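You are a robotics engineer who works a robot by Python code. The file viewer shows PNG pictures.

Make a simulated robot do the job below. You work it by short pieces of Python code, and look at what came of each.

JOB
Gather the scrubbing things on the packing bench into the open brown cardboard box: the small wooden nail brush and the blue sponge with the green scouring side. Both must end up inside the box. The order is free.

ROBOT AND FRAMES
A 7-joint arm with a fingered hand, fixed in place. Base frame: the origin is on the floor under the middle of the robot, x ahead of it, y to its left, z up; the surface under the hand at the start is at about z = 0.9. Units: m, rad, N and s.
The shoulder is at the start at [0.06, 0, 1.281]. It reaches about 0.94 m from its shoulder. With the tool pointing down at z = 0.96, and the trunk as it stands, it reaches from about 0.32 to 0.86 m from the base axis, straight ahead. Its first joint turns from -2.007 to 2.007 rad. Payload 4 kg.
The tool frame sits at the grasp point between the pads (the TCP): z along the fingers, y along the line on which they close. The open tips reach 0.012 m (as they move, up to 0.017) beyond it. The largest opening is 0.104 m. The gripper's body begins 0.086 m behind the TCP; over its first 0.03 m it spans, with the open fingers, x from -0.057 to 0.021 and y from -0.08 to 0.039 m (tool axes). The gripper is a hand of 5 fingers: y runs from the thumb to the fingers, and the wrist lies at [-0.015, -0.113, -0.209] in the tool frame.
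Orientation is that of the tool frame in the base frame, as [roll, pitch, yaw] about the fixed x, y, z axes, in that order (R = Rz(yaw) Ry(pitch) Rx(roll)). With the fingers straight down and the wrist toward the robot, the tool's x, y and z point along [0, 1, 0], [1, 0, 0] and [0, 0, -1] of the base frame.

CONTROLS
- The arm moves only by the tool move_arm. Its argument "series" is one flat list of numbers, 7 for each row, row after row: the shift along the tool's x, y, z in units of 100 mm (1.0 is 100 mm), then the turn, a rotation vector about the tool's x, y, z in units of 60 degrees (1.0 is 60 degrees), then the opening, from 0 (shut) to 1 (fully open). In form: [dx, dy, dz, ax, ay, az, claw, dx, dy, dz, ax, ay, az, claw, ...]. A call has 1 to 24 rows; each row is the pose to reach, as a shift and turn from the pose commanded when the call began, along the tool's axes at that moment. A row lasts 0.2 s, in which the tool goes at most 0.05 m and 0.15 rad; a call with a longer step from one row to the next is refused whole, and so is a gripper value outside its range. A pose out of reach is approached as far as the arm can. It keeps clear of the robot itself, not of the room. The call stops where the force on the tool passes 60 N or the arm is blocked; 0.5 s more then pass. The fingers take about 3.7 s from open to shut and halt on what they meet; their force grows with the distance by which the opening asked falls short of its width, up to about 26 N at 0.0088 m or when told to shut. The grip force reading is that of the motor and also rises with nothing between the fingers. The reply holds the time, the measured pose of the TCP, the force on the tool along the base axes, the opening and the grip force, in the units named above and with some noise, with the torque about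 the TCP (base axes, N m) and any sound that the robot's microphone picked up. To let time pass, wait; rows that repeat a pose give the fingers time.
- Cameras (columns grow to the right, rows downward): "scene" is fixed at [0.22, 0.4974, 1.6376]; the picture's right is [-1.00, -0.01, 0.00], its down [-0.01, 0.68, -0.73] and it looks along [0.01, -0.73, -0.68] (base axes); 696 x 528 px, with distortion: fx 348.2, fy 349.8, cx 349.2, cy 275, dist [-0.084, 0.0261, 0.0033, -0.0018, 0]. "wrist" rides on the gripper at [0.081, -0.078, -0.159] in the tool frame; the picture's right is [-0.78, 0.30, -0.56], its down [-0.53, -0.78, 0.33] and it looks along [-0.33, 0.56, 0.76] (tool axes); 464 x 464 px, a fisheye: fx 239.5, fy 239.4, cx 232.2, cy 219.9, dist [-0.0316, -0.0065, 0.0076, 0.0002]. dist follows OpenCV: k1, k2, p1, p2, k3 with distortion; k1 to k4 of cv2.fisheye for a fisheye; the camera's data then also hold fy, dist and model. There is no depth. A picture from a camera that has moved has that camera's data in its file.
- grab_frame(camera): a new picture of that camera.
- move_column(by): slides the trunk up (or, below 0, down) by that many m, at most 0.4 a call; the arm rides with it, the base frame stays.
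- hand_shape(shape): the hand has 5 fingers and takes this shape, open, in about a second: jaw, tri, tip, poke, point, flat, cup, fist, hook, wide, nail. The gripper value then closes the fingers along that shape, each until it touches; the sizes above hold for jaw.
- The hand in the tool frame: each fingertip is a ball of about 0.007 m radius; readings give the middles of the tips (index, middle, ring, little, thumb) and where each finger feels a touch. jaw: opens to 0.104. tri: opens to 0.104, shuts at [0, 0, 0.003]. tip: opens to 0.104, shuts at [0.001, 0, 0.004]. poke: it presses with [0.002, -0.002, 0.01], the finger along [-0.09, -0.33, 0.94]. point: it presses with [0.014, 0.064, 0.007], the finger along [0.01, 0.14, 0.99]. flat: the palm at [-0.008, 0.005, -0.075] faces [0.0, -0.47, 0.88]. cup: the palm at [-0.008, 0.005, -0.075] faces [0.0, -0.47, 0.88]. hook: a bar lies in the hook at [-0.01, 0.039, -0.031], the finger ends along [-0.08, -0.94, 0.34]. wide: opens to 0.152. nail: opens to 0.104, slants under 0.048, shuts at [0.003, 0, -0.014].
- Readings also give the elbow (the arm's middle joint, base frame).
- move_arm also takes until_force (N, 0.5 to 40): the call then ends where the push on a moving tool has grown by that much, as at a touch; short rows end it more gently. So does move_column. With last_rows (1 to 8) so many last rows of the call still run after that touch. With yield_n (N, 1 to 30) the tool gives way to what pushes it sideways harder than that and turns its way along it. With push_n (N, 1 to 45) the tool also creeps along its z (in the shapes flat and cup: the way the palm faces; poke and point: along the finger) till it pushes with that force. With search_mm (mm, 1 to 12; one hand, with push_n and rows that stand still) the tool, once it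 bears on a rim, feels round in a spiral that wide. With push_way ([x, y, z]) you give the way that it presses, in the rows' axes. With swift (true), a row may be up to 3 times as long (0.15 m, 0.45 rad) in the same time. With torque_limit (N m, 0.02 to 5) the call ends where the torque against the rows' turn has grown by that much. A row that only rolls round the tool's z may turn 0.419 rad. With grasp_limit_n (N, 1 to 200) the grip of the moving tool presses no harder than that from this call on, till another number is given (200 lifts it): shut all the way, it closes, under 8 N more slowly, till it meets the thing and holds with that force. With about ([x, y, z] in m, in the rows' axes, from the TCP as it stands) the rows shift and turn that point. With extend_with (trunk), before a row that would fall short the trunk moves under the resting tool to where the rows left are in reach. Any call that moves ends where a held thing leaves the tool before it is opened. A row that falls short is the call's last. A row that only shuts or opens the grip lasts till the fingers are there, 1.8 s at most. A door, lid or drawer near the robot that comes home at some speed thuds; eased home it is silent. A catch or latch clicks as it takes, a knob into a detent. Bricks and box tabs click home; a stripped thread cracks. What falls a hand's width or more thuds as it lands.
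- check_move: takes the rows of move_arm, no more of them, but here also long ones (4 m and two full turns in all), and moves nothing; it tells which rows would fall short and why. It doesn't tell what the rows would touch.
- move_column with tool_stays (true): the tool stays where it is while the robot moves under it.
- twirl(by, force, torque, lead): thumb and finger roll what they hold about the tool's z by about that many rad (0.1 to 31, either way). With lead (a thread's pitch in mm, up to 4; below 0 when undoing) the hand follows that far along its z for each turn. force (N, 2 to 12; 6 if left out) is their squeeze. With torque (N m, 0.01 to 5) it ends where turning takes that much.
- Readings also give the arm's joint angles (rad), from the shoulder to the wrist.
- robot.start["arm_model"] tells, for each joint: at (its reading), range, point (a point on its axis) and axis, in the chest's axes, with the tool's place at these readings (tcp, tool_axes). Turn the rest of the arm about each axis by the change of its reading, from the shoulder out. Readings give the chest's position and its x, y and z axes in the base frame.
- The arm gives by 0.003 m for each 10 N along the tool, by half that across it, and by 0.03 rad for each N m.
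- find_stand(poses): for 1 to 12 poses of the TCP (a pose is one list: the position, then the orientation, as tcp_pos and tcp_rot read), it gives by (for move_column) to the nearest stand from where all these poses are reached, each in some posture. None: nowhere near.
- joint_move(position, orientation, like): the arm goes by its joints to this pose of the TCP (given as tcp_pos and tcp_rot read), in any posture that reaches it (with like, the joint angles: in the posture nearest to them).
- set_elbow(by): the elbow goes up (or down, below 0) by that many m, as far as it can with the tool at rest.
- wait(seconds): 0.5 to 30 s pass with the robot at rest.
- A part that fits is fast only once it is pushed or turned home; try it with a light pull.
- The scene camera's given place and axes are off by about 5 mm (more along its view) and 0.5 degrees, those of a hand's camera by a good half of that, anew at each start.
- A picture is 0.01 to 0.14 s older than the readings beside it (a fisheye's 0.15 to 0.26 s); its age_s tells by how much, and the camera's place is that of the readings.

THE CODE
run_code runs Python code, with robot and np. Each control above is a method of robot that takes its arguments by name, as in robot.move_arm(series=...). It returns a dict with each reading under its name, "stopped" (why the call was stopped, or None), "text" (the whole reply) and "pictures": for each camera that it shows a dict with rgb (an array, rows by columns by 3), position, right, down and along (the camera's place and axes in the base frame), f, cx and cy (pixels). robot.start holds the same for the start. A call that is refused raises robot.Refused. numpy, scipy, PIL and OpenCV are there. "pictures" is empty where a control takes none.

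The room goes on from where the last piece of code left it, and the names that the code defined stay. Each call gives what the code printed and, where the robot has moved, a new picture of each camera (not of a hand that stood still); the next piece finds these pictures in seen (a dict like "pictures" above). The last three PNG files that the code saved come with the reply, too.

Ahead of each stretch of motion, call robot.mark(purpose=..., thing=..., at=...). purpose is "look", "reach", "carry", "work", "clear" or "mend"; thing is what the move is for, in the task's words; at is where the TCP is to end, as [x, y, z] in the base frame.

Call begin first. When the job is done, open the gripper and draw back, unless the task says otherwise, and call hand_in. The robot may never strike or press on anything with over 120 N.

Request:
begin()

```text
The code runs in /workdir/runs/start0.
time_s: 0.0
tcp_pos: [0.4188, -0.3636, 1.2743]
tcp_rot: [-3.139, 0.001, 1.571]
contact_force: [0.7, -0.1, -1.4]
torque: [0.03, 0.01, -0.02]
grip_width: 0.1037
finger_force: 0.1
shape: jaw
fingertips: [[0.0059, 0.0582, 0.0031], [-0.0109, 0.0594, 0.004], [-0.028, 0.0593, 0.0001], [-0.0423, 0.0573, -0.02], [0.0, -0.059, 0.0015]]
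joint angles: [0.96, 0.36, -0.049, 1.578, 0.696, 0.946, -1.346]
elbow: [0.1313, -0.1027, 1.6082]
trunk travel left (down, up): [-0.861, 0.129]
chest position: [0.0001, -0.0002, 1.2812]
chest axes: [[1.0, 0.0, -0.0008], [0.0, 1.0, 0.0005], [0.0008, -0.0005, 1.0]]
at 0 s; pictures: scene, wrist
```

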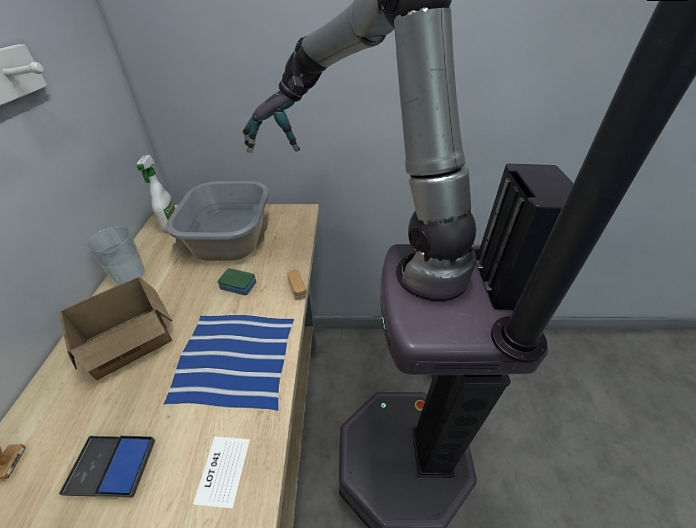

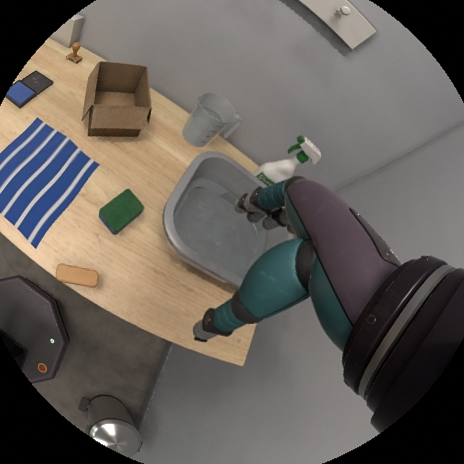

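```python
import cv2
from PIL import Image
s=robot.start
print(s.keys())
for k,p in s['pictures'].items():
    print(k,{a:b for a,b in p.items() if a!='rgb'})
print(s['arm_model'])
def crop(p,x0,y0,x1,y1,sc,fn):
    im=Image.fromarray(p['rgb']).crop((x0,y0,x1,y1)).resize(((x1-x0)*sc,(y1-y0)*sc),Image.BICUBIC); im.save(fn)
S0=s['pictures']['scene'];W0=s['pictures']['wrist']
crop(S0,200,250,320,320,8,'a.png')
crop(W0,40,170,170,300,7,'b.png')
crop(S0,45,260,195,390,7,'c.png')
```

```text
dict_keys(['stopped', 'text', 'time_s', 'tcp_pos', 'tcp_rot', 'contact_force', 'torque', 'grip_width', 'finger_force', 'shape', 'fingertips', 'joint angles', 'elbow', 'trunk travel left (down, up)', 'chest position', 'chest axes', 'pictures', 'arm_model'])
scene {'position': array([0.22  , 0.4974, 1.6376]), 'right': array([-1.    , -0.0073,  0.    ]), 'down': array([-0.005 ,  0.6844, -0.7291]), 'along': array([ 0.0053, -0.729 , -0.6845]), 'f': 348.2, 'cx': 349.2, 'cy': 275.0, 'fy': 349.8, 'dist': array([-0.084 ,  0.0261,  0.0033, -0.0018,  0.    ]), 'model': 'radial', 'age_s': 0.081}
wrist {'position': array([ 0.3399, -0.2826,  1.4334]), 'right': array([ 0.2967, -0.7761,  0.5563]), 'down': array([-0.7782, -0.5342, -0.3302]), 'along': array([ 0.5535, -0.335 , -0.7625]), 'f': 239.5, 'cx': 232.2, 'cy': 219.9, 'fy': 239.4, 'dist': array([-0.0316, -0.0065,  0.0076,  0.0002]), 'model': 'fisheye', 'age_s': 0.248}
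{'at': [0.95941, 0.35867, -0.04817, 1.57848, 0.69708, 0.94684, -1.346], 'range': [[-1.95477, 1.95477], [-0.31416, 2.70526], [-2.56563, 2.56563], [0.03491, 2.6529], [-2.86234, 2.86234], [-2.00713, 2.00713], [-3.00197, 3.00197]], 'point': [[0.059, 0.0006, -0.0998], [0.0589, 0.0006, 0.0002], [0.08, -0.0295, 0.0985], [0.1292, -0.0998, 0.328], [0.1848, -0.1885, 0.288], [0.3028, -0.3768, 0.203], [0.345, -0.3769, 0.1471]], 'axis': [[0.0008, -0.0005, -1.0], [0.8189, 0.574, 0.0004], [0.2007, -0.287, 0.9367], [0.8438, 0.5364, -0.0165], [0.4961, -0.7914, -0.3571], [0.7783, 0.223, 0.587], [0.6022, -0.0005, -0.7983]], 'slides': [False, False, False, False, False, False, False], 'tcp': [0.4164, -0.362, -0.0062], 'tool_axes': [[0.0002, 1.0, -0.0005], [1.0, -0.0002, 0.0005], [0.0005, -0.0005, -1.0]]}
at 0 s; pictures: a.png, b.png, c.png
```

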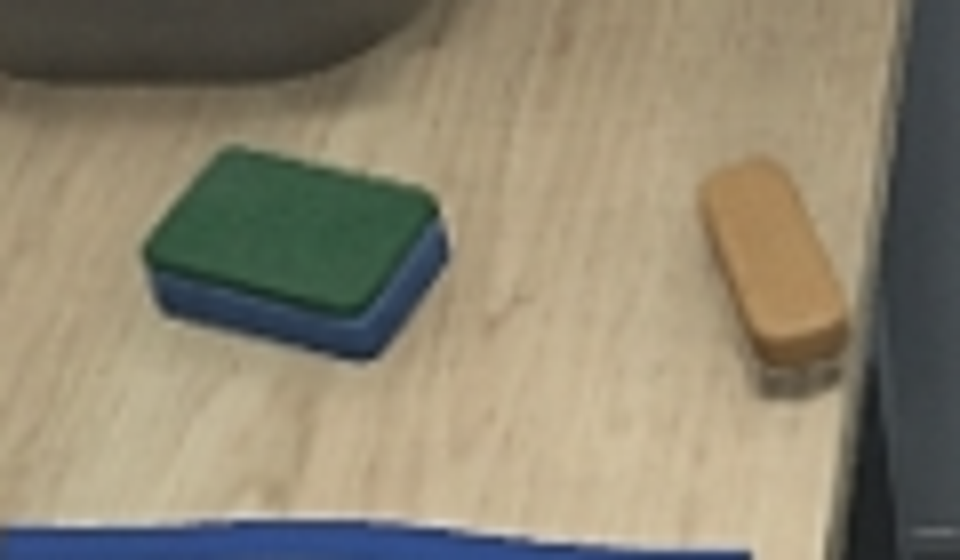

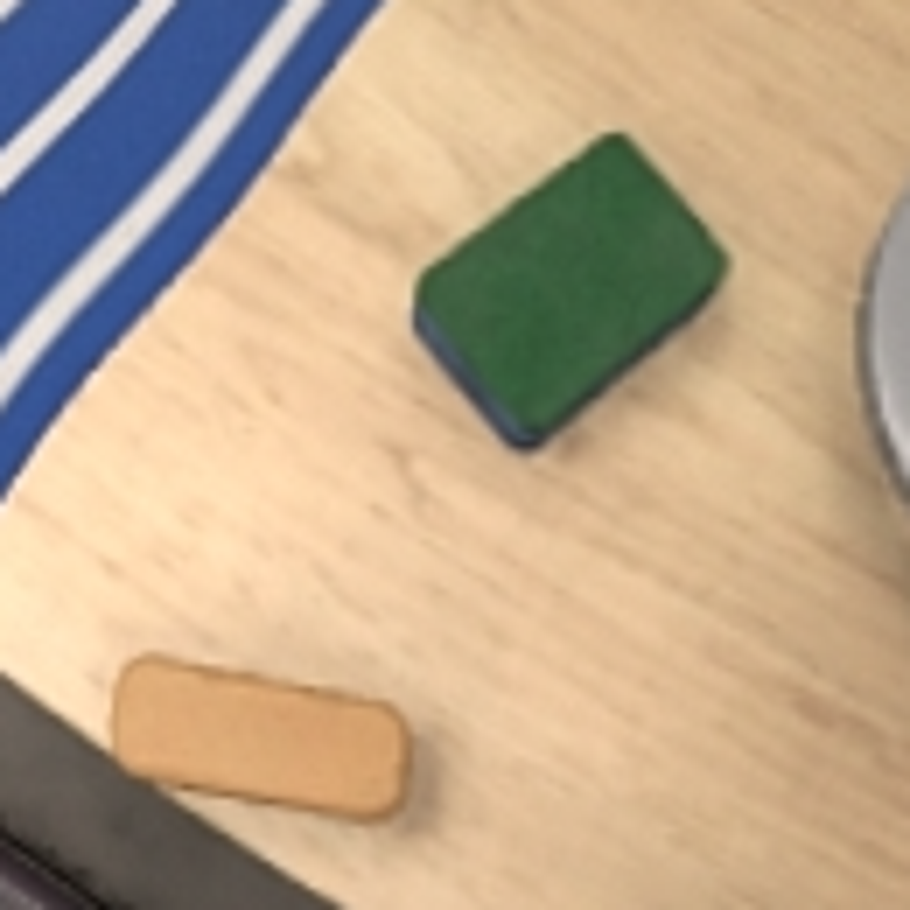

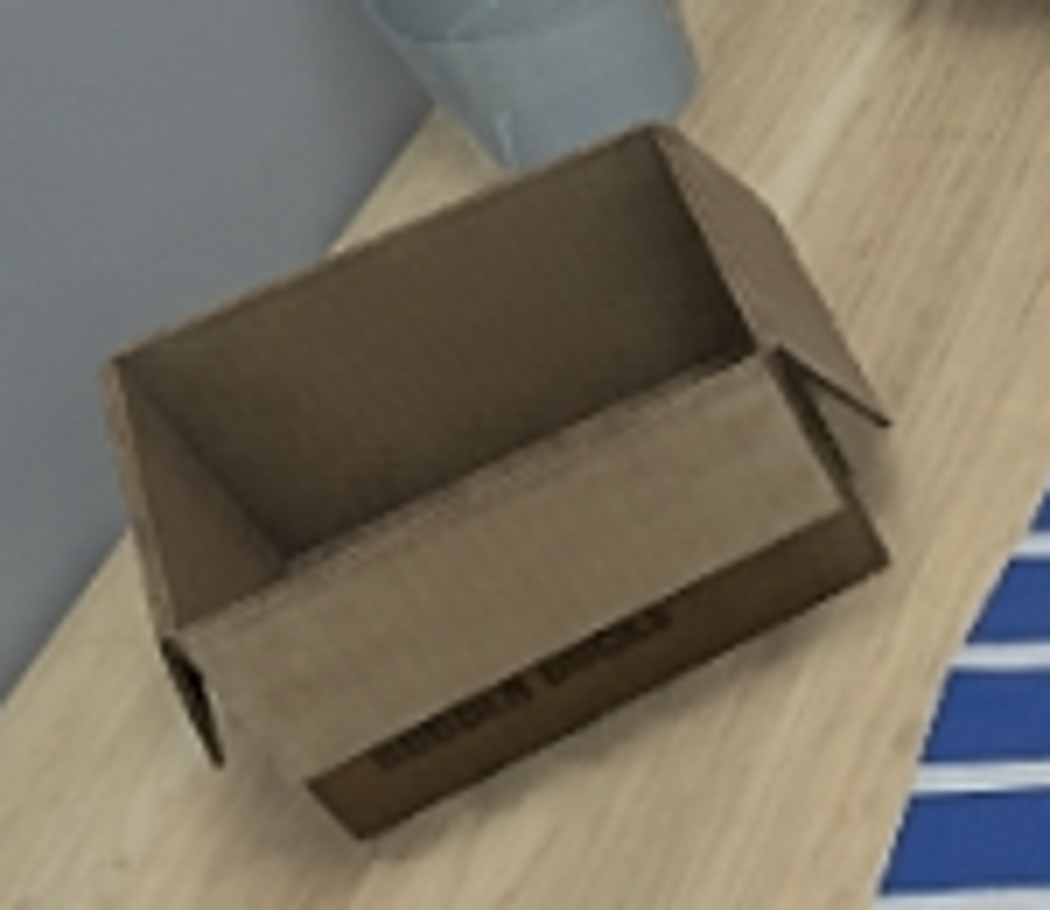

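```python
def ray(p,u,v):
    K=np.array([[p['f'],0,p['cx']],[0,p['fy'],p['cy']],[0,0,1.]])
    pt=np.array([[[u,v]]],float)
    if p['model']=='fisheye': n=cv2.fisheye.undistortPoints(pt,K,np.array(p['dist']))[0,0]
    else: n=cv2.undistortPoints(pt,K,np.array(p['dist']))[0,0]
    d=n[0]*p['right']+n[1]*p['down']+p['along']
    return np.array(p['position']),d/np.linalg.norm(d)
def proj(p,X):
    X=np.atleast_2d(X).astype(float)-p['position']
    C=np.stack([X@p['right'],X@p['down'],X@p['along']],1)
    K=np.array([[p['f'],0,p['cx']],[0,p['fy'],p['cy']],[0,0,1.]])
    if p['model']=='fisheye': return cv2.fisheye.projectPoints(C[None],np.zeros(3),np.zeros(3),K,np.array(p['dist']))[0][0]
    return cv2.projectPoints(C,np.zeros(3),np.zeros(3),K,np.array(p['dist']))[0][:,0]
def onz(p,u,v,z):
    o,d=ray(p,u,v); return o+d*(z-o[2])/d[2]
def tri(*obs):
    A=np.zeros((3,3));b=np.zeros(3);rs=[ray(*o) for o in obs]
    for o,d in rs:
        M=np.eye(3)-np.outer(d,d);A+=M;b+=M@o
    X=np.linalg.solve(A,b)
    return X,[np.linalg.norm(np.cross(X-o,d)) for o,d in rs]
np.set_printoptions(precision=4,suppress=True)
def uc(x0,y0,sc): return lambda u,v:(x0+(u+.5)/sc-.5,y0+(v+.5)/sc-.5)
a=uc(200,250,8);b=uc(40,170,7);c=uc(45,260,7)
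for n,pa,pb in [('sp far,-y',(230,146),(728,262)),('sp far +y',(143,252),(617,131)),('sp near +y',(357,315),(415,290)),('sp near -y',(440,200),(528,432)),('sp ctr',(292,230),(571,280)),('brush ctr',(773,248),(261,738)),('br end +y',(803,335),(113,715)),('br end -y',(738,160),(410,762))]:
    print(n,tri((S0,*a(*pa)),(W0,*b(*pb))))
print('table corner',tri((S0,319,204.5),(W0,244,365)))
print('cloth',tri((S0,294,319),(W0,35.5,248)),tri((S0,200,316),(W0,100,164)))
crop(W0,70,50,165,150,9,'a.png')
crop(W0,0,30,130,180,6,'b.png')
```

```text
sp far,-y (array([ 0.5932, -0.2835,  0.9318]), [np.float64(0.001541890602516382), np.float64(0.001541890602516317)])
sp far +y (array([ 0.6111, -0.2267,  0.9307]), [np.float64(0.0014833958587104096), np.float64(0.0014833958587104554)])
sp near +y (array([ 0.5261, -0.2005,  0.9253]), [np.float64(0.0016758629165852738), np.float64(0.0016758629165852664)])
sp near -y (array([ 0.5067, -0.2569,  0.9291]), [np.float64(0.0017229574068738664), np.float64(0.0017229574068738911)])
sp ctr (array([ 0.5592, -0.2422,  0.9271]), [np.float64(0.002226660118528627), np.float64(0.0022266601185286904)])
brush ctr (array([ 0.3794, -0.2319,  0.9297]), [np.float64(0.0009299828076934697), np.float64(0.0009299828076934854)])
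br end +y (array([ 0.3615, -0.1887,  0.9292]), [np.float64(0.0030340110200123903), np.float64(0.0030340110200122463)])
br end -y (array([ 0.3974, -0.2747,  0.9339]), [np.float64(0.0008249613262691486), np.float64(0.0008249613262690837)])
table corner (array([ 0.351 , -0.7088,  0.8908]), [np.float64(0.0011108565329982262), np.float64(0.0011108565329981748)])
cloth (array([ 0.3754, -0.1143,  0.8976]), [np.float64(0.00041781402942977266), np.float64(0.00041781402942974)]) (array([ 0.641 , -0.1229,  0.896 ]), [np.float64(0.0010114663982475345), np.float64(0.0010114663982474974)])
at 0 s; pictures: a.png, b.png
```

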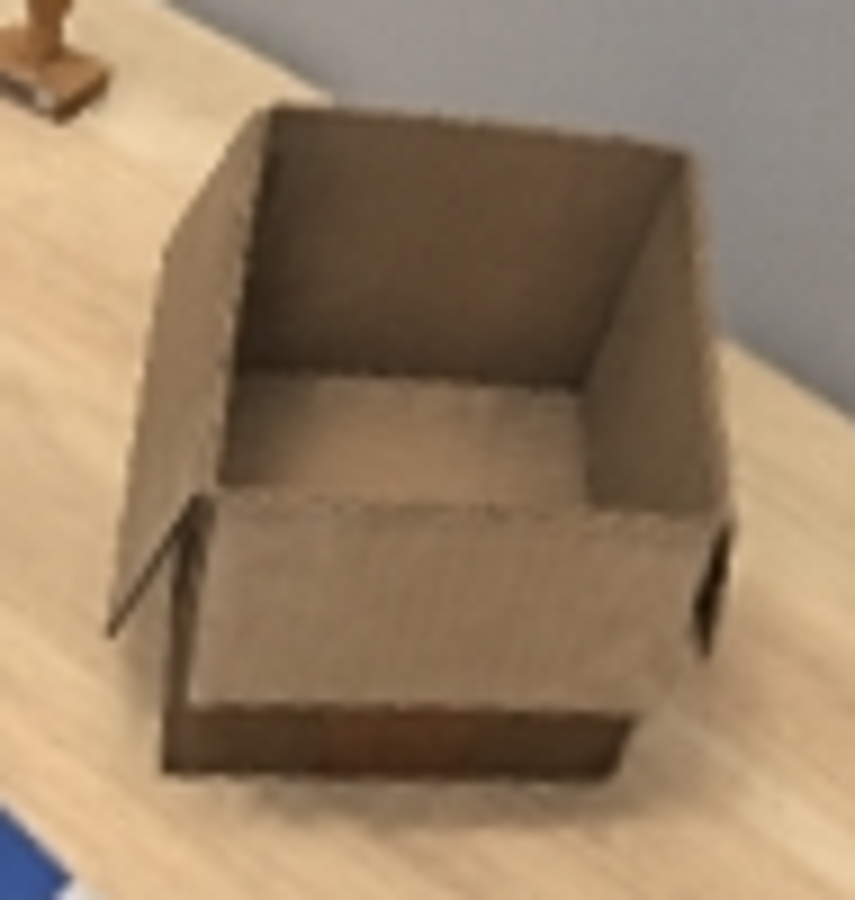

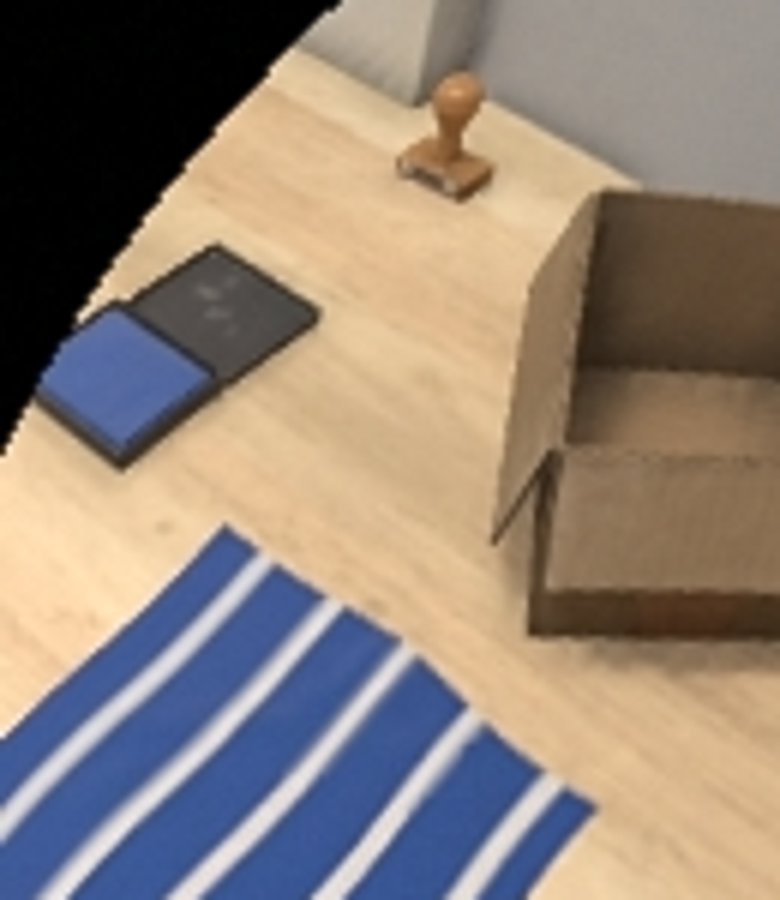

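```python
d=uc(70,50,9)
B={}
for n,pa,pb in [('A',(655,128),(722,517)),('B',(113,360),(692,152)),('C',(178,634),(272,104)),('D',(762,352),(212,490)),('Dbot',(889,565),(164,774))]:
    B[n],e=tri((S0,*c(*pa)),(W0,*d(*pb)));print(n,B[n],e)
for i,j in ['AB','BC','CD','DA']:
    v=B[j]-B[i];print(i,j,np.linalg.norm(v),np.degrees(np.arctan2(v[1],v[0])))
print(sum(B[k] for k in 'ABCD')/4)
print(onz(S0,*c(362,840),.896),onz(W0,*d(618,778),.896))
for q in [(150,655),(395,703),(130,775),(375,822),(113,715),(410,762)]: print(onz(W0,*b(*q),.93))
for q in [(700,190),(775,160),(762,340),(845,315)]: print(onz(S0,*a(*q),.93))
print(onz(S0,*a(800,393),.896), onz(S0,*a(368,360),.896))
```

```text
A [ 0.7823 -0.148   1.019 ] [np.float64(7.750400991709893e-05), np.float64(7.750400991679173e-05)]
B [ 0.9276 -0.0318  1.0171] [np.float64(0.0015322444641152945), np.float64(0.0015322444641151058)]
C [0.8338 0.0805 1.0184] [np.float64(0.0012676367155309112), np.float64(0.00126763671553099)]
D [ 0.6902 -0.0363  1.0193] [np.float64(0.002021039956005559), np.float64(0.002021039956005592)]
Dbot [ 0.6894 -0.0371  0.8984] [np.float64(0.0015525436526440174), np.float64(0.001552543652643867)]
A B 0.18600584673070863 38.64164622051716
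B C 0.14633560258422457 129.8757282124036
C D 0.18510444802781625 -140.88333446710868
D A 0.1447798409574271 -50.46760838359151
[ 0.8085 -0.0339  1.0185]
[0.8385 0.08   0.896 ] [ 0.786  -0.1515  0.896 ]
[ 0.38   -0.1905  0.93  ]
[ 0.4098 -0.2626  0.93  ]
[ 0.3465 -0.2023  0.93  ]
[ 0.3757 -0.2735  0.93  ]
[ 0.3585 -0.1893  0.93  ]
[ 0.397  -0.2747  0.93  ]
[ 0.4113 -0.2623  0.93  ]
[ 0.3851 -0.2791  0.93  ]
[ 0.3786 -0.1851  0.93  ]
[ 0.3505 -0.1976  0.93  ]
[ 0.3692 -0.1914  0.896 ] [ 0.5312 -0.2066  0.896 ]
at 0 s; pictures: none, as the robot has not moved
```

```python
from scipy.spatial.transform import Rotation as Rot, Slerp
from PIL import ImageDraw
P0=np.array(s['tcp_pos']);R0=Rot.from_euler('xyz',s['tcp_rot']).as_matrix()
ims=[robot.grab_frame(camera='scene')['pictures']['scene']['rgb'].astype(float) for i in range(4)]
Sm=dict(S0);Sm['rgb']=np.clip(np.mean(ims,0)*1.4,0,255).astype(np.uint8)
def handgrid(p,P,R,box,sc,fn):
    x0,y0,x1,y1=box
    im=Image.fromarray(p['rgb']).crop(box).resize(((x1-x0)*sc,(y1-y0)*sc),Image.BICUBIC);dr=ImageDraw.Draw(im)
    def px(t):
        q=proj(p,P+R@np.array(t))[0];return ((q[0]-x0+.5)*sc,(q[1]-y0+.5)*sc)
    for y in np.arange(-.12,.081,.02):
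        dr.line([px([0,y,0]),px([0,y,-.2])],fill=(255,255,0));dr.text(px([0,y,0.005]),'%d'%round(y*1000))
    for z in np.arange(-.2,.001,.02):
        dr.line([px([0,-.12,z]),px([0,.08,z])],fill=(255,255,0));dr.text(px([0,-.125,z]),'%d'%round(z*1000))
    im.save(fn)
handgrid(Sm,P0,R0,(225,40,345,165),8,'a.png')
crop(Sm,225,40,345,165,8,'b.png')
```

```text
at 0 s; pictures: a.png, b.png
```

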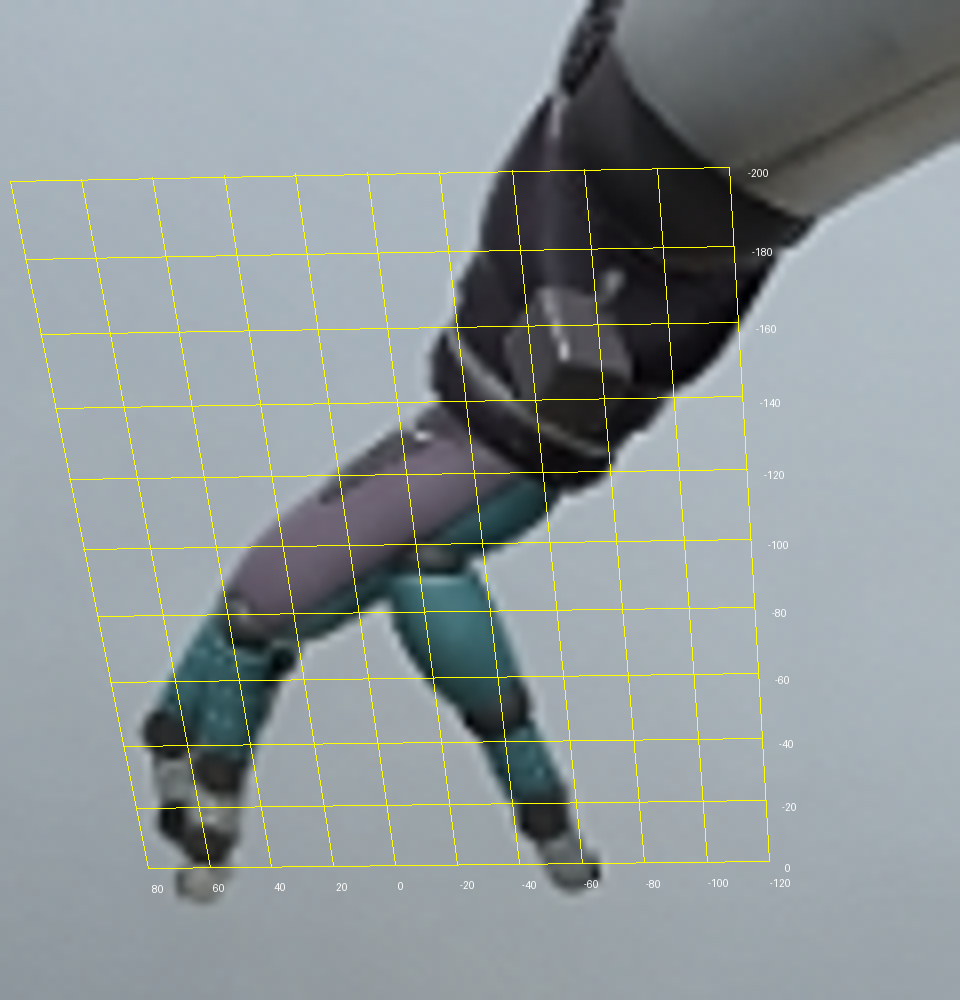

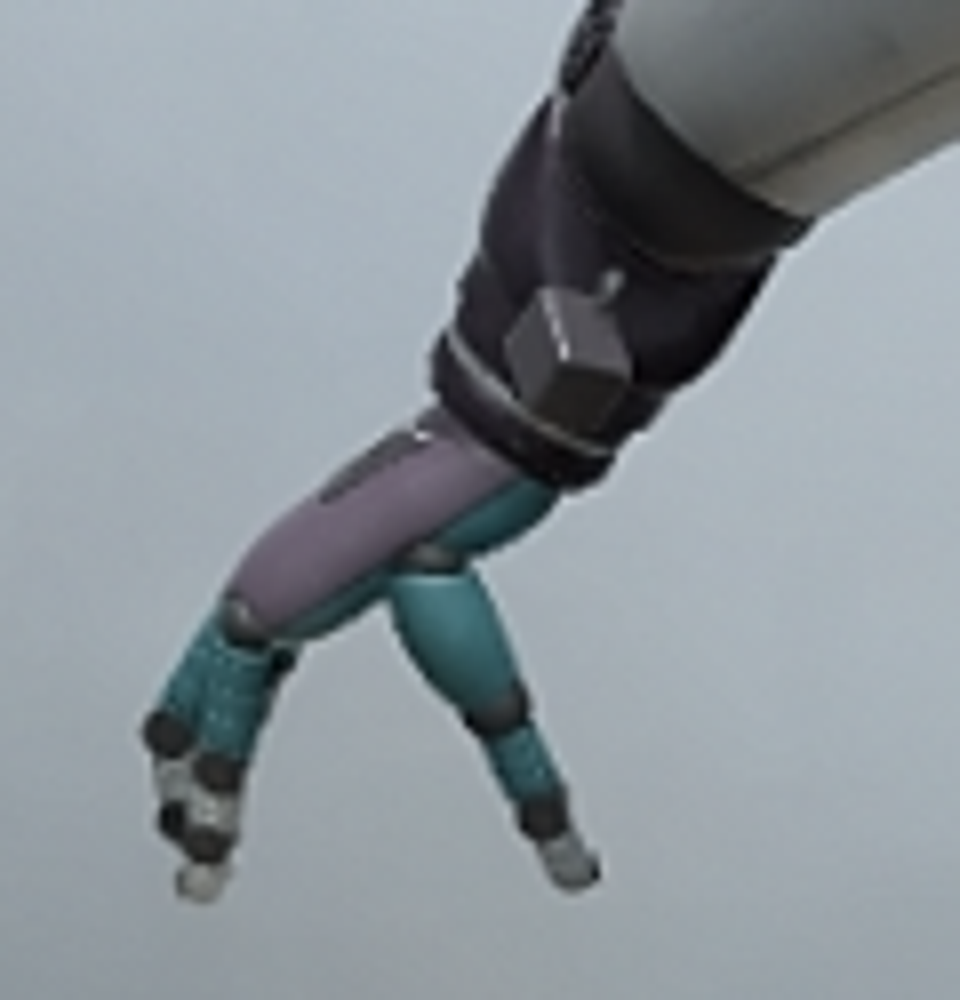

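```python
def Rdown(h):
    h=np.radians(h);y=np.array([np.cos(h),np.sin(h),0]);z=np.array([0,0,-1.]);return np.stack([np.cross(y,z),y,z],1)
cur={'P':P0.copy(),'R':Rdown(0),'g':1.0}
def rows(poses):
    out=[]
    for P,R,g in poses:
        out+=list(cur['R'].T@(np.array(P)-cur['P'])/.1)+list(Rot.from_matrix(cur['R'].T@R).as_rotvec()/np.radians(60))+[float(g)]
    return [float(x) for x in out]
r=robot.check_move(series=rows([([.559,-.242,1.03],Rdown(73),1),([.559,-.242,.915],Rdown(73),1),([.57,-.23,1.08],Rdown(73),1),([.805,-.03,1.08],Rdown(39),1),([.805,-.03,.918],Rdown(39),1),([.805,-.03,1.08],Rdown(39),1),([.379,-.232,1.02],Rdown(22.5),1),([.379,-.232,.918],Rdown(22.5),1)]))
print(r['text'])
for z in (1.0,1.02,1.04):
    print(z,[onz(W0,*q,z)[:2] for q in [(163,218),(168,198),(180,178),(195,157),(170,245),(200,272)]])
    print(z,[onz(S0,*q,z)[:2] for q in [(168,232),(185,239),(215,239),(245,234),(262,215),(268,190)]])
crop(S0,150,170,290,300,7,'a.png')
```

```text
every row is in reach
fingertips at the last pose, as now bent (base frame): [[0.429, -0.203, 0.915], [0.436, -0.219, 0.914], [0.443, -0.234, 0.918], [0.447, -0.249, 0.937], [0.323, -0.254, 0.916]]
1.0 [array([ 0.5606, -0.3291]), array([ 0.6067, -0.317 ]), array([ 0.6682, -0.3164]), array([ 0.7479, -0.3195]), array([ 0.5185, -0.3673]), array([ 0.5009, -0.4475])]
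1.0 [array([ 0.7985, -0.3767]), array([ 0.7295, -0.3399]), array([ 0.6349, -0.3391]), array([ 0.5478, -0.3639]), array([ 0.5152, -0.4686]), array([ 0.5253, -0.6328])]
1.02 [array([ 0.5504, -0.3269]), array([ 0.5944, -0.3154]), array([ 0.6531, -0.3148]), array([ 0.7291, -0.3178]), array([ 0.5102, -0.3634]), array([ 0.4935, -0.4399])]
1.02 [array([ 0.7804, -0.3493]), array([ 0.7135, -0.3136]), array([ 0.6219, -0.3129]), array([ 0.5375, -0.3369]), array([ 0.5059, -0.4383]), array([ 0.5157, -0.5973])]
1.04 [array([ 0.5403, -0.3248]), array([ 0.5821, -0.3138]), array([ 0.6379, -0.3133]), array([ 0.7103, -0.3161]), array([ 0.502 , -0.3595]), array([ 0.486 , -0.4322])]
1.04 [array([ 0.7622, -0.3219]), array([ 0.6975, -0.2873]), array([ 0.6089, -0.2866]), array([ 0.5272, -0.3099]), array([ 0.4966, -0.408 ]), array([ 0.5061, -0.5619])]
at 0 s; pictures: scene, wrist, a.png
```

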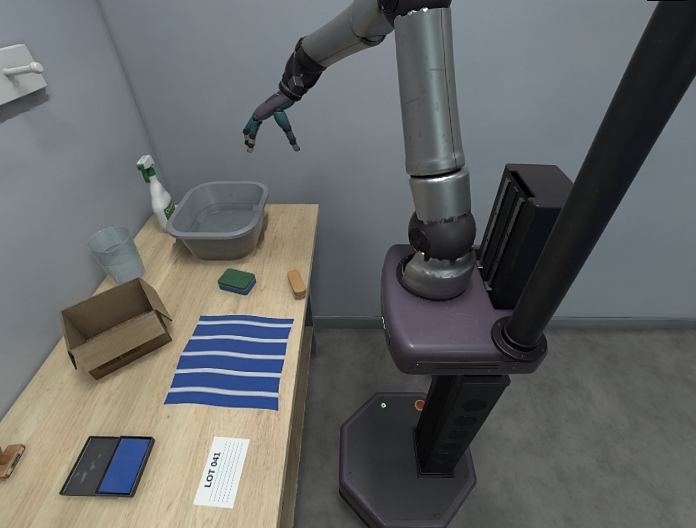

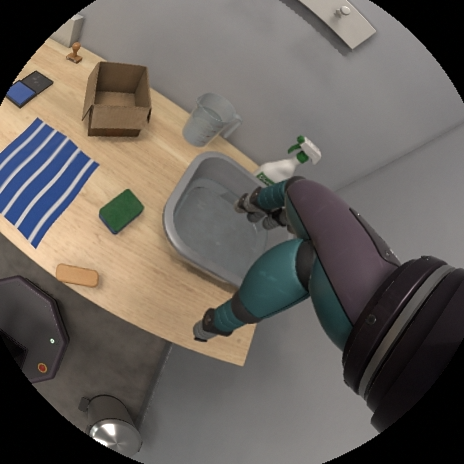

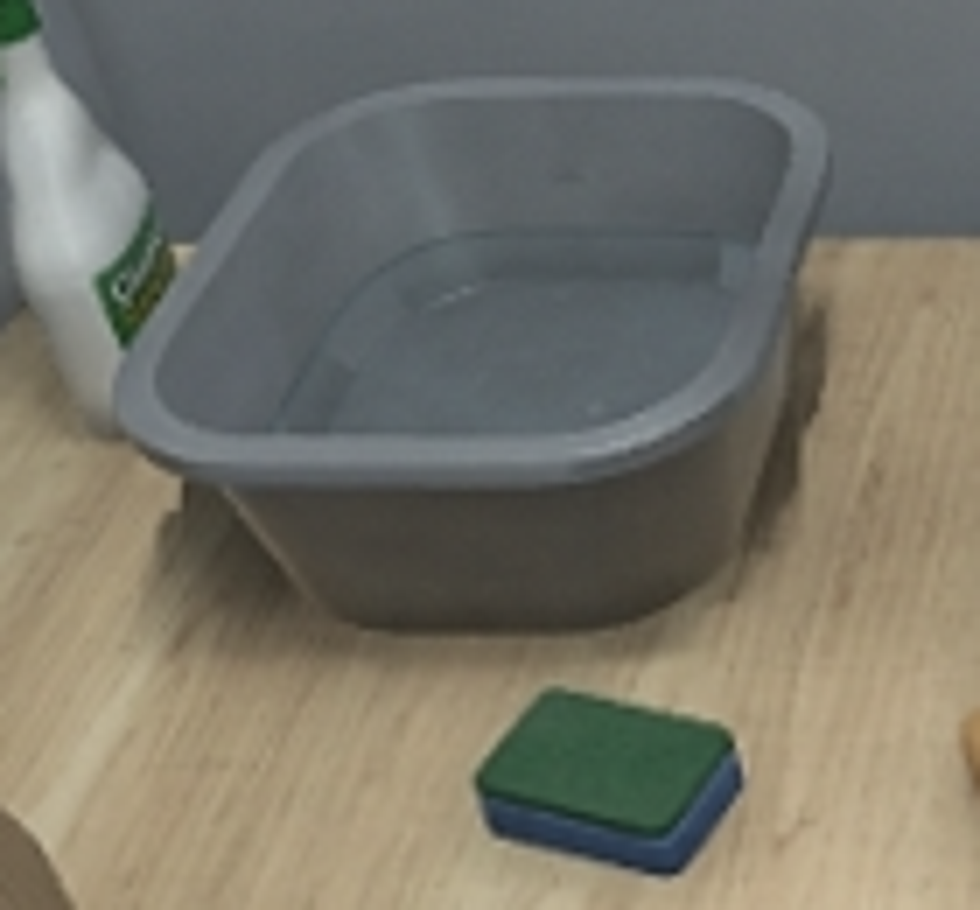

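```python
from math import comb
def path(ctrl,R1,g1,vmax=.04,wmax=.12,rspan=(0,1),gspan=(0,1),nmin=2):
    C=np.array([cur['P']]+[np.array(x,float) for x in ctrl]);n=len(C)-1
    t=np.linspace(0,1,400)
    X=sum(comb(n,i)*((1-t)**(n-i)*t**i)[:,None]*C[i] for i in range(n+1))
    L=np.r_[0,np.cumsum(np.linalg.norm(np.diff(X,axis=0),axis=1))];L/=L[-1]
    sl=Slerp([0,1],Rot.from_matrix([cur['R'],R1]))
    for N in range(nmin,25):
        u=np.arange(0,N+1)/N; u=.35*u+.65*(3*u**2-2*u**3)
        Ps=np.stack([np.interp(u,L,X[:,k]) for k in range(3)],1)
        Rs=sl(np.clip((u-rspan[0])/(rspan[1]-rspan[0]),0,1))
        gs=cur['g']+(g1-cur['g'])*np.clip((u-gspan[0])/(gspan[1]-gspan[0]),0,1)
        if np.linalg.norm(np.diff(Ps,axis=0),axis=1).max()<=vmax and (Rs[:-1].inv()*Rs[1:]).magnitude().max()<=wmax: break
    return [(Ps[i],Rs[i].as_matrix(),gs[i]) for i in range(1,N+1)]
def go(poses,**kw):
    global last
    r=robot.move_arm(series=rows(poses),**kw);last=r
    print(r['text'])
    if r['stopped']:
        cur['P']=np.array(r['tcp_pos']);cur['R']=Rot.from_euler('xyz',r['tcp_rot']).as_matrix();cur['g']=poses[-1][2]
    else:
        cur['P'],cur['R'],cur['g']=np.array(poses[-1][0]),poses[-1][1],poses[-1][2]
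    return r
T=[.556,-.238,.985]
pp=path([[.54,-.235,1.16],T],Rdown(73),.88,rspan=(0,.92))
print(len(pp),robot.check_move(series=rows(pp))['text'])
robot.mark(purpose='reach',thing='blue sponge with the green scouring side',at=[.555,-.24,.918])
r=go(pp)
```

```text
16 every row is in reach
fingertips at the last pose, as now bent (base frame): [[0.566, -0.18, 0.982], [0.582, -0.184, 0.981], [0.599, -0.189, 0.985], [0.612, -0.195, 1.004], [0.537, -0.293, 0.983]]
time_s: 4.7
tcp_pos: [0.5547, -0.2356, 0.9856]
tcp_rot: [-3.14, 0.002, 2.844]
contact_force: [0.7, 0.5, -0.5]
torque: [-0.02, -0.01, 0.02]
grip_width: 0.0906
finger_force: 0.1
shape: jaw
fingertips: [[0.006, 0.0518, 0.0037], [-0.011, 0.053, 0.005], [-0.0263, 0.0543, 0.0001], [-0.0427, 0.0519, -0.0158], [-0.0003, -0.0537, 0.0023]]
joint angles: [0.745, 1.166, 0.206, 1.119, 0.463, 1.143, -2.168]
elbow: [0.2977, -0.2189, 1.4165]
joints allow a turn about the tool's z of: [6.283, -1.396]
trunk travel left (down, up): [-0.861, 0.129]
chest position: [0.0023, -0.0018, 1.2798]
chest axes: [[1.0, 0.0, -0.0017], [0.0, 1.0, 0.0007], [0.0017, -0.0007, 1.0]]
at 5 s; pictures: scene, wrist
```

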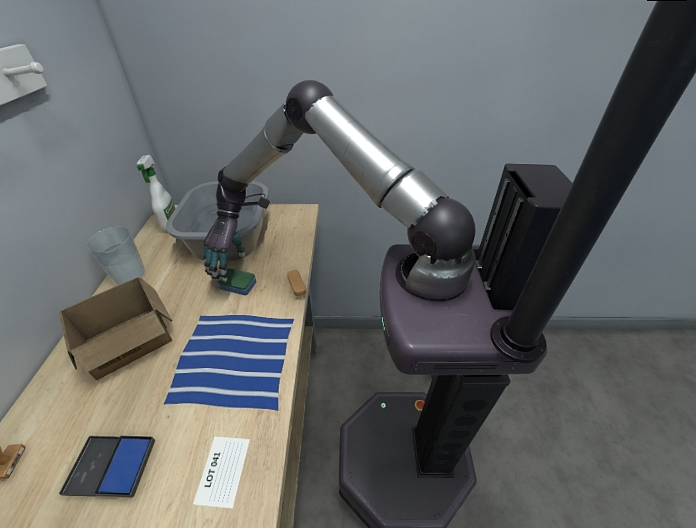

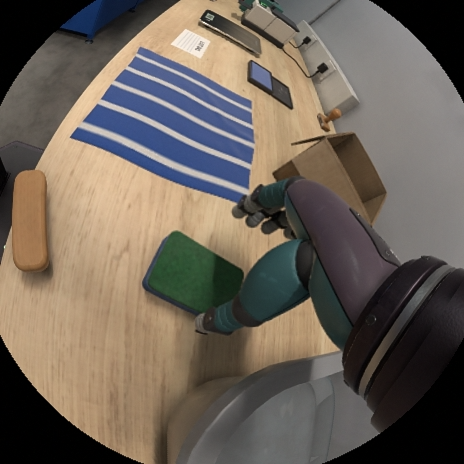

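```python
g=robot.grab_frame(camera='wrist');W1=g['pictures']['wrist'];print(g['text'],W1['position'])
def rect(cx,cy,z,l,w,h):
    h=np.radians(h);u=np.array([np.cos(h),np.sin(h),0]);v=np.array([-u[1],u[0],0]);c0=np.array([cx,cy,z])
    return [c0+u*l/2*i+v*w/2*j for i,j in [(1,1),(1,-1),(-1,-1),(-1,1),(1,1)]]
def over(p,polys,box,sc,fn):
    x0,y0,x1,y1=box
    im=Image.fromarray(p['rgb']).crop(box).resize(((x1-x0)*sc,(y1-y0)*sc),Image.BICUBIC);dr=ImageDraw.Draw(im)
    for po in polys:
        if len(po)==1:
            q=(proj(p,po[0])[0]-[x0,y0]+.5)*sc;dr.ellipse([q[0]-3,q[1]-3,q[0]+3,q[1]+3],outline=(255,0,0));continue
        X=np.concatenate([np.linspace(po[i],po[i+1],10) for i in range(len(po)-1)])
        q=(proj(p,X)-[x0,y0]+.5)*sc;dr.line([tuple(x) for x in q],fill=(255,0,0))
    im.save(fn)
def tips(r):
    R=Rot.from_euler('xyz',r['tcp_rot']).as_matrix();return [[np.array(r['tcp_pos'])+R@np.array(t)] for t in r['fingertips']]
over(W1,[rect(.559,-.242,.929,.095,.065,-17),rect(.379,-.232,.93,.093,.036,-67)]+tips(r),(0,150,270,350),4,'a.png')
over(seen['scene'],[rect(.559,-.242,.929,.095,.065,-17),rect(.379,-.232,.93,.093,.036,-67)]+tips(r),(180,160,320,310),7,'b.png')
```

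```text
taken [ 0.4534 -0.286   1.1445]
at 5 s; pictures: a.png, b.png
```

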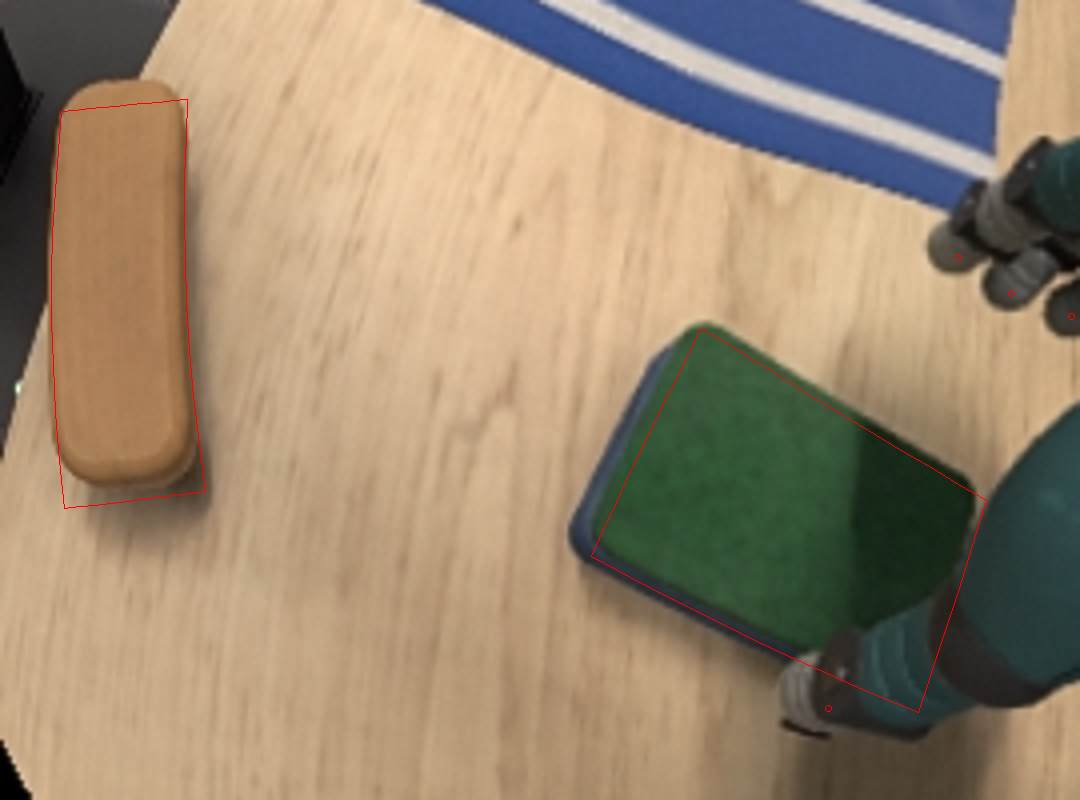

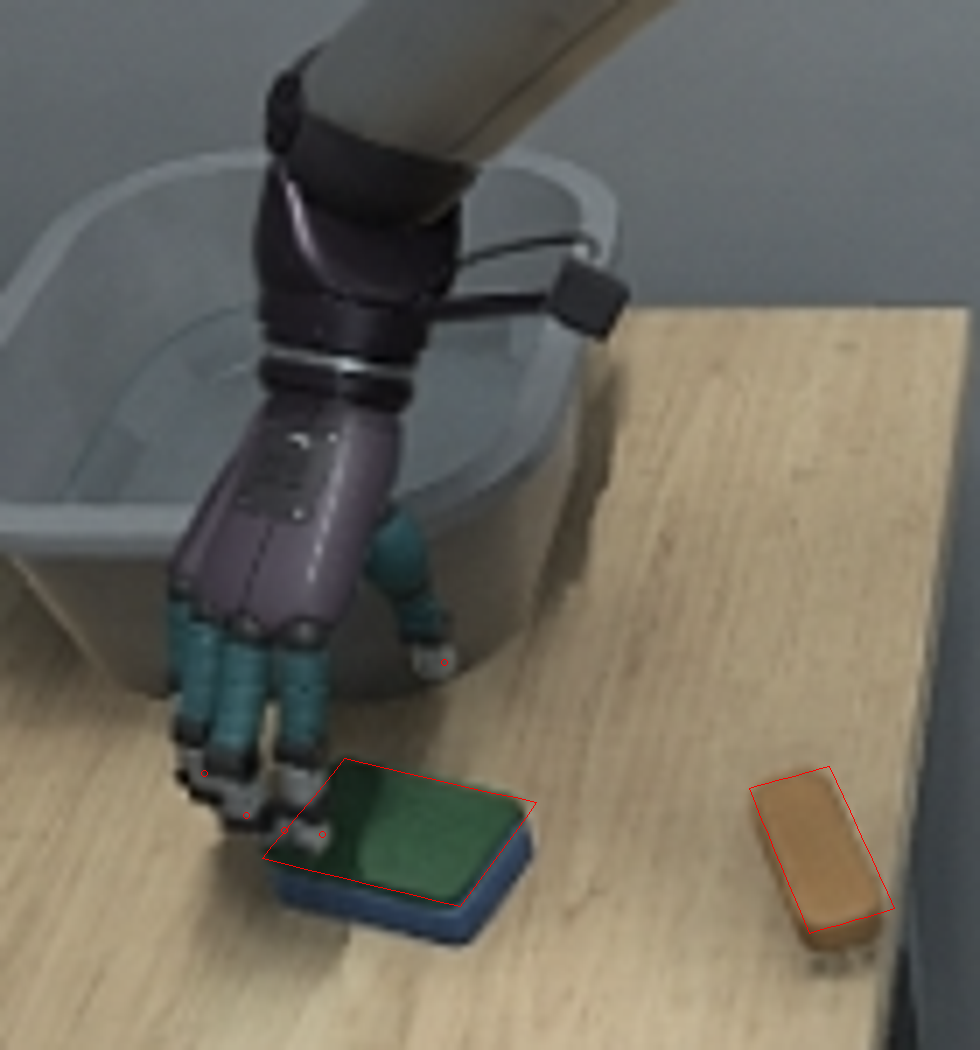

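```python
r=go(path([[.555,-.2405,.918]],Rdown(73),.88,vmax=.02))
if not r['stopped'] and np.linalg.norm(r['contact_force'])<4:
    r=go([(cur['P'],cur['R'],0.0)],grasp_limit_n=8)
```

```text
time_s: 6.2
tcp_pos: [0.554, -0.2389, 0.9205]
tcp_rot: [3.141, 0.002, 2.844]
contact_force: [-0.3, 0.1, -0.6]
torque: [0.0, 0.0, 0.01]
grip_width: 0.0906
finger_force: 0.0
shape: jaw
fingertips: [[0.006, 0.0518, 0.0037], [-0.011, 0.053, 0.005], [-0.0263, 0.0543, 0.0001], [-0.0427, 0.0519, -0.0158], [-0.0003, -0.0537, 0.0023]]
joint angles: [0.745, 1.314, 0.211, 1.037, 0.45, 1.091, -2.21]
elbow: [0.3084, -0.2282, 1.3719]
joints allow a turn about the tool's z of: [5.934, -1.396]
trunk travel left (down, up): [-0.861, 0.129]
chest position: [0.0024, -0.002, 1.2798]
chest axes: [[1.0, 0.0, -0.0018], [0.0, 1.0, 0.0008], [0.0018, -0.0008, 1.0]]
time_s: 10.8
tcp_pos: [0.5539, -0.239, 0.9209]
tcp_rot: [-3.14, 0.002, 2.844]
contact_force: [-0.1, -0.3, 0.9]
mean force: [0.02, 0.1, 0.23]
torque: [-0.01, 0.05, 0.06]
grip_width: 0.0227
finger_force: 7.7
shape: jaw
fingertips: [[0.0061, 0.0039, 0.0043], [-0.0115, 0.0024, 0.0054], [-0.0278, 0.0029, 0.0022], [-0.0424, 0.0428, -0.0124], [0.0024, -0.0425, 0.0026]]
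joint angles: [0.745, 1.314, 0.209, 1.037, 0.45, 1.091, -2.21]
elbow: [0.3084, -0.2282, 1.3719]
joints allow a turn about the tool's z of: [5.934, -1.396]
trunk travel left (down, up): [-0.861, 0.129]
chest position: [0.0023, -0.0019, 1.2798]
chest axes: [[1.0, 0.0, -0.0017], [0.0, 1.0, 0.0007], [0.0017, -0.0007, 1.0]]
at 11 s; pictures: scene, wrist
```

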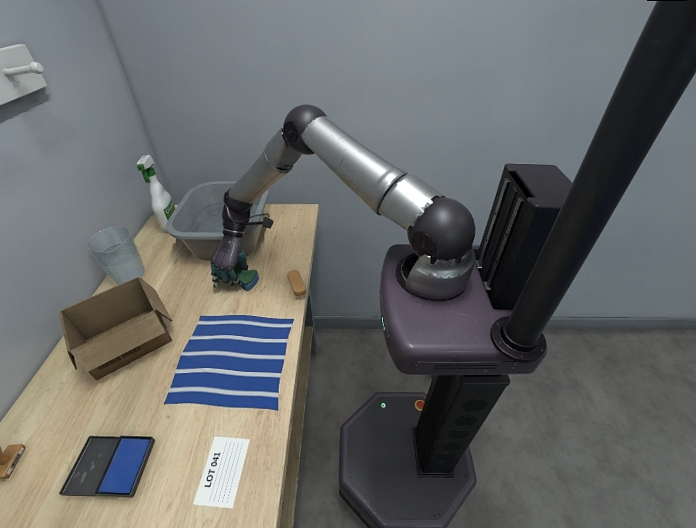

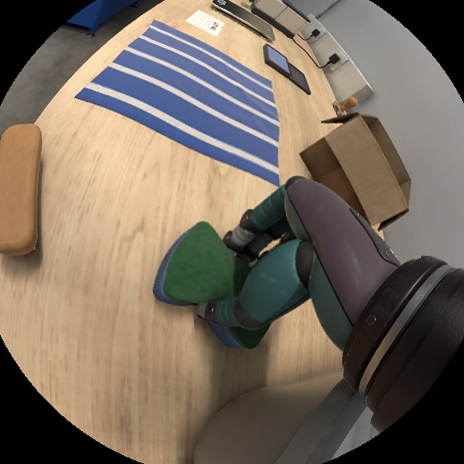

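```python
W2=seen['wrist']
over(W2,tips(r),(130,190,300,370),6,'a.png')
over(seen['scene'],tips(r),(190,220,280,305),10,'b.png')
over(W2,[rect(.377,-.227,.93,.093,.036,-67)],(0,100,100,280),6,'c.png')
```

```text
at 11 s; pictures: a.png, b.png, c.png
```

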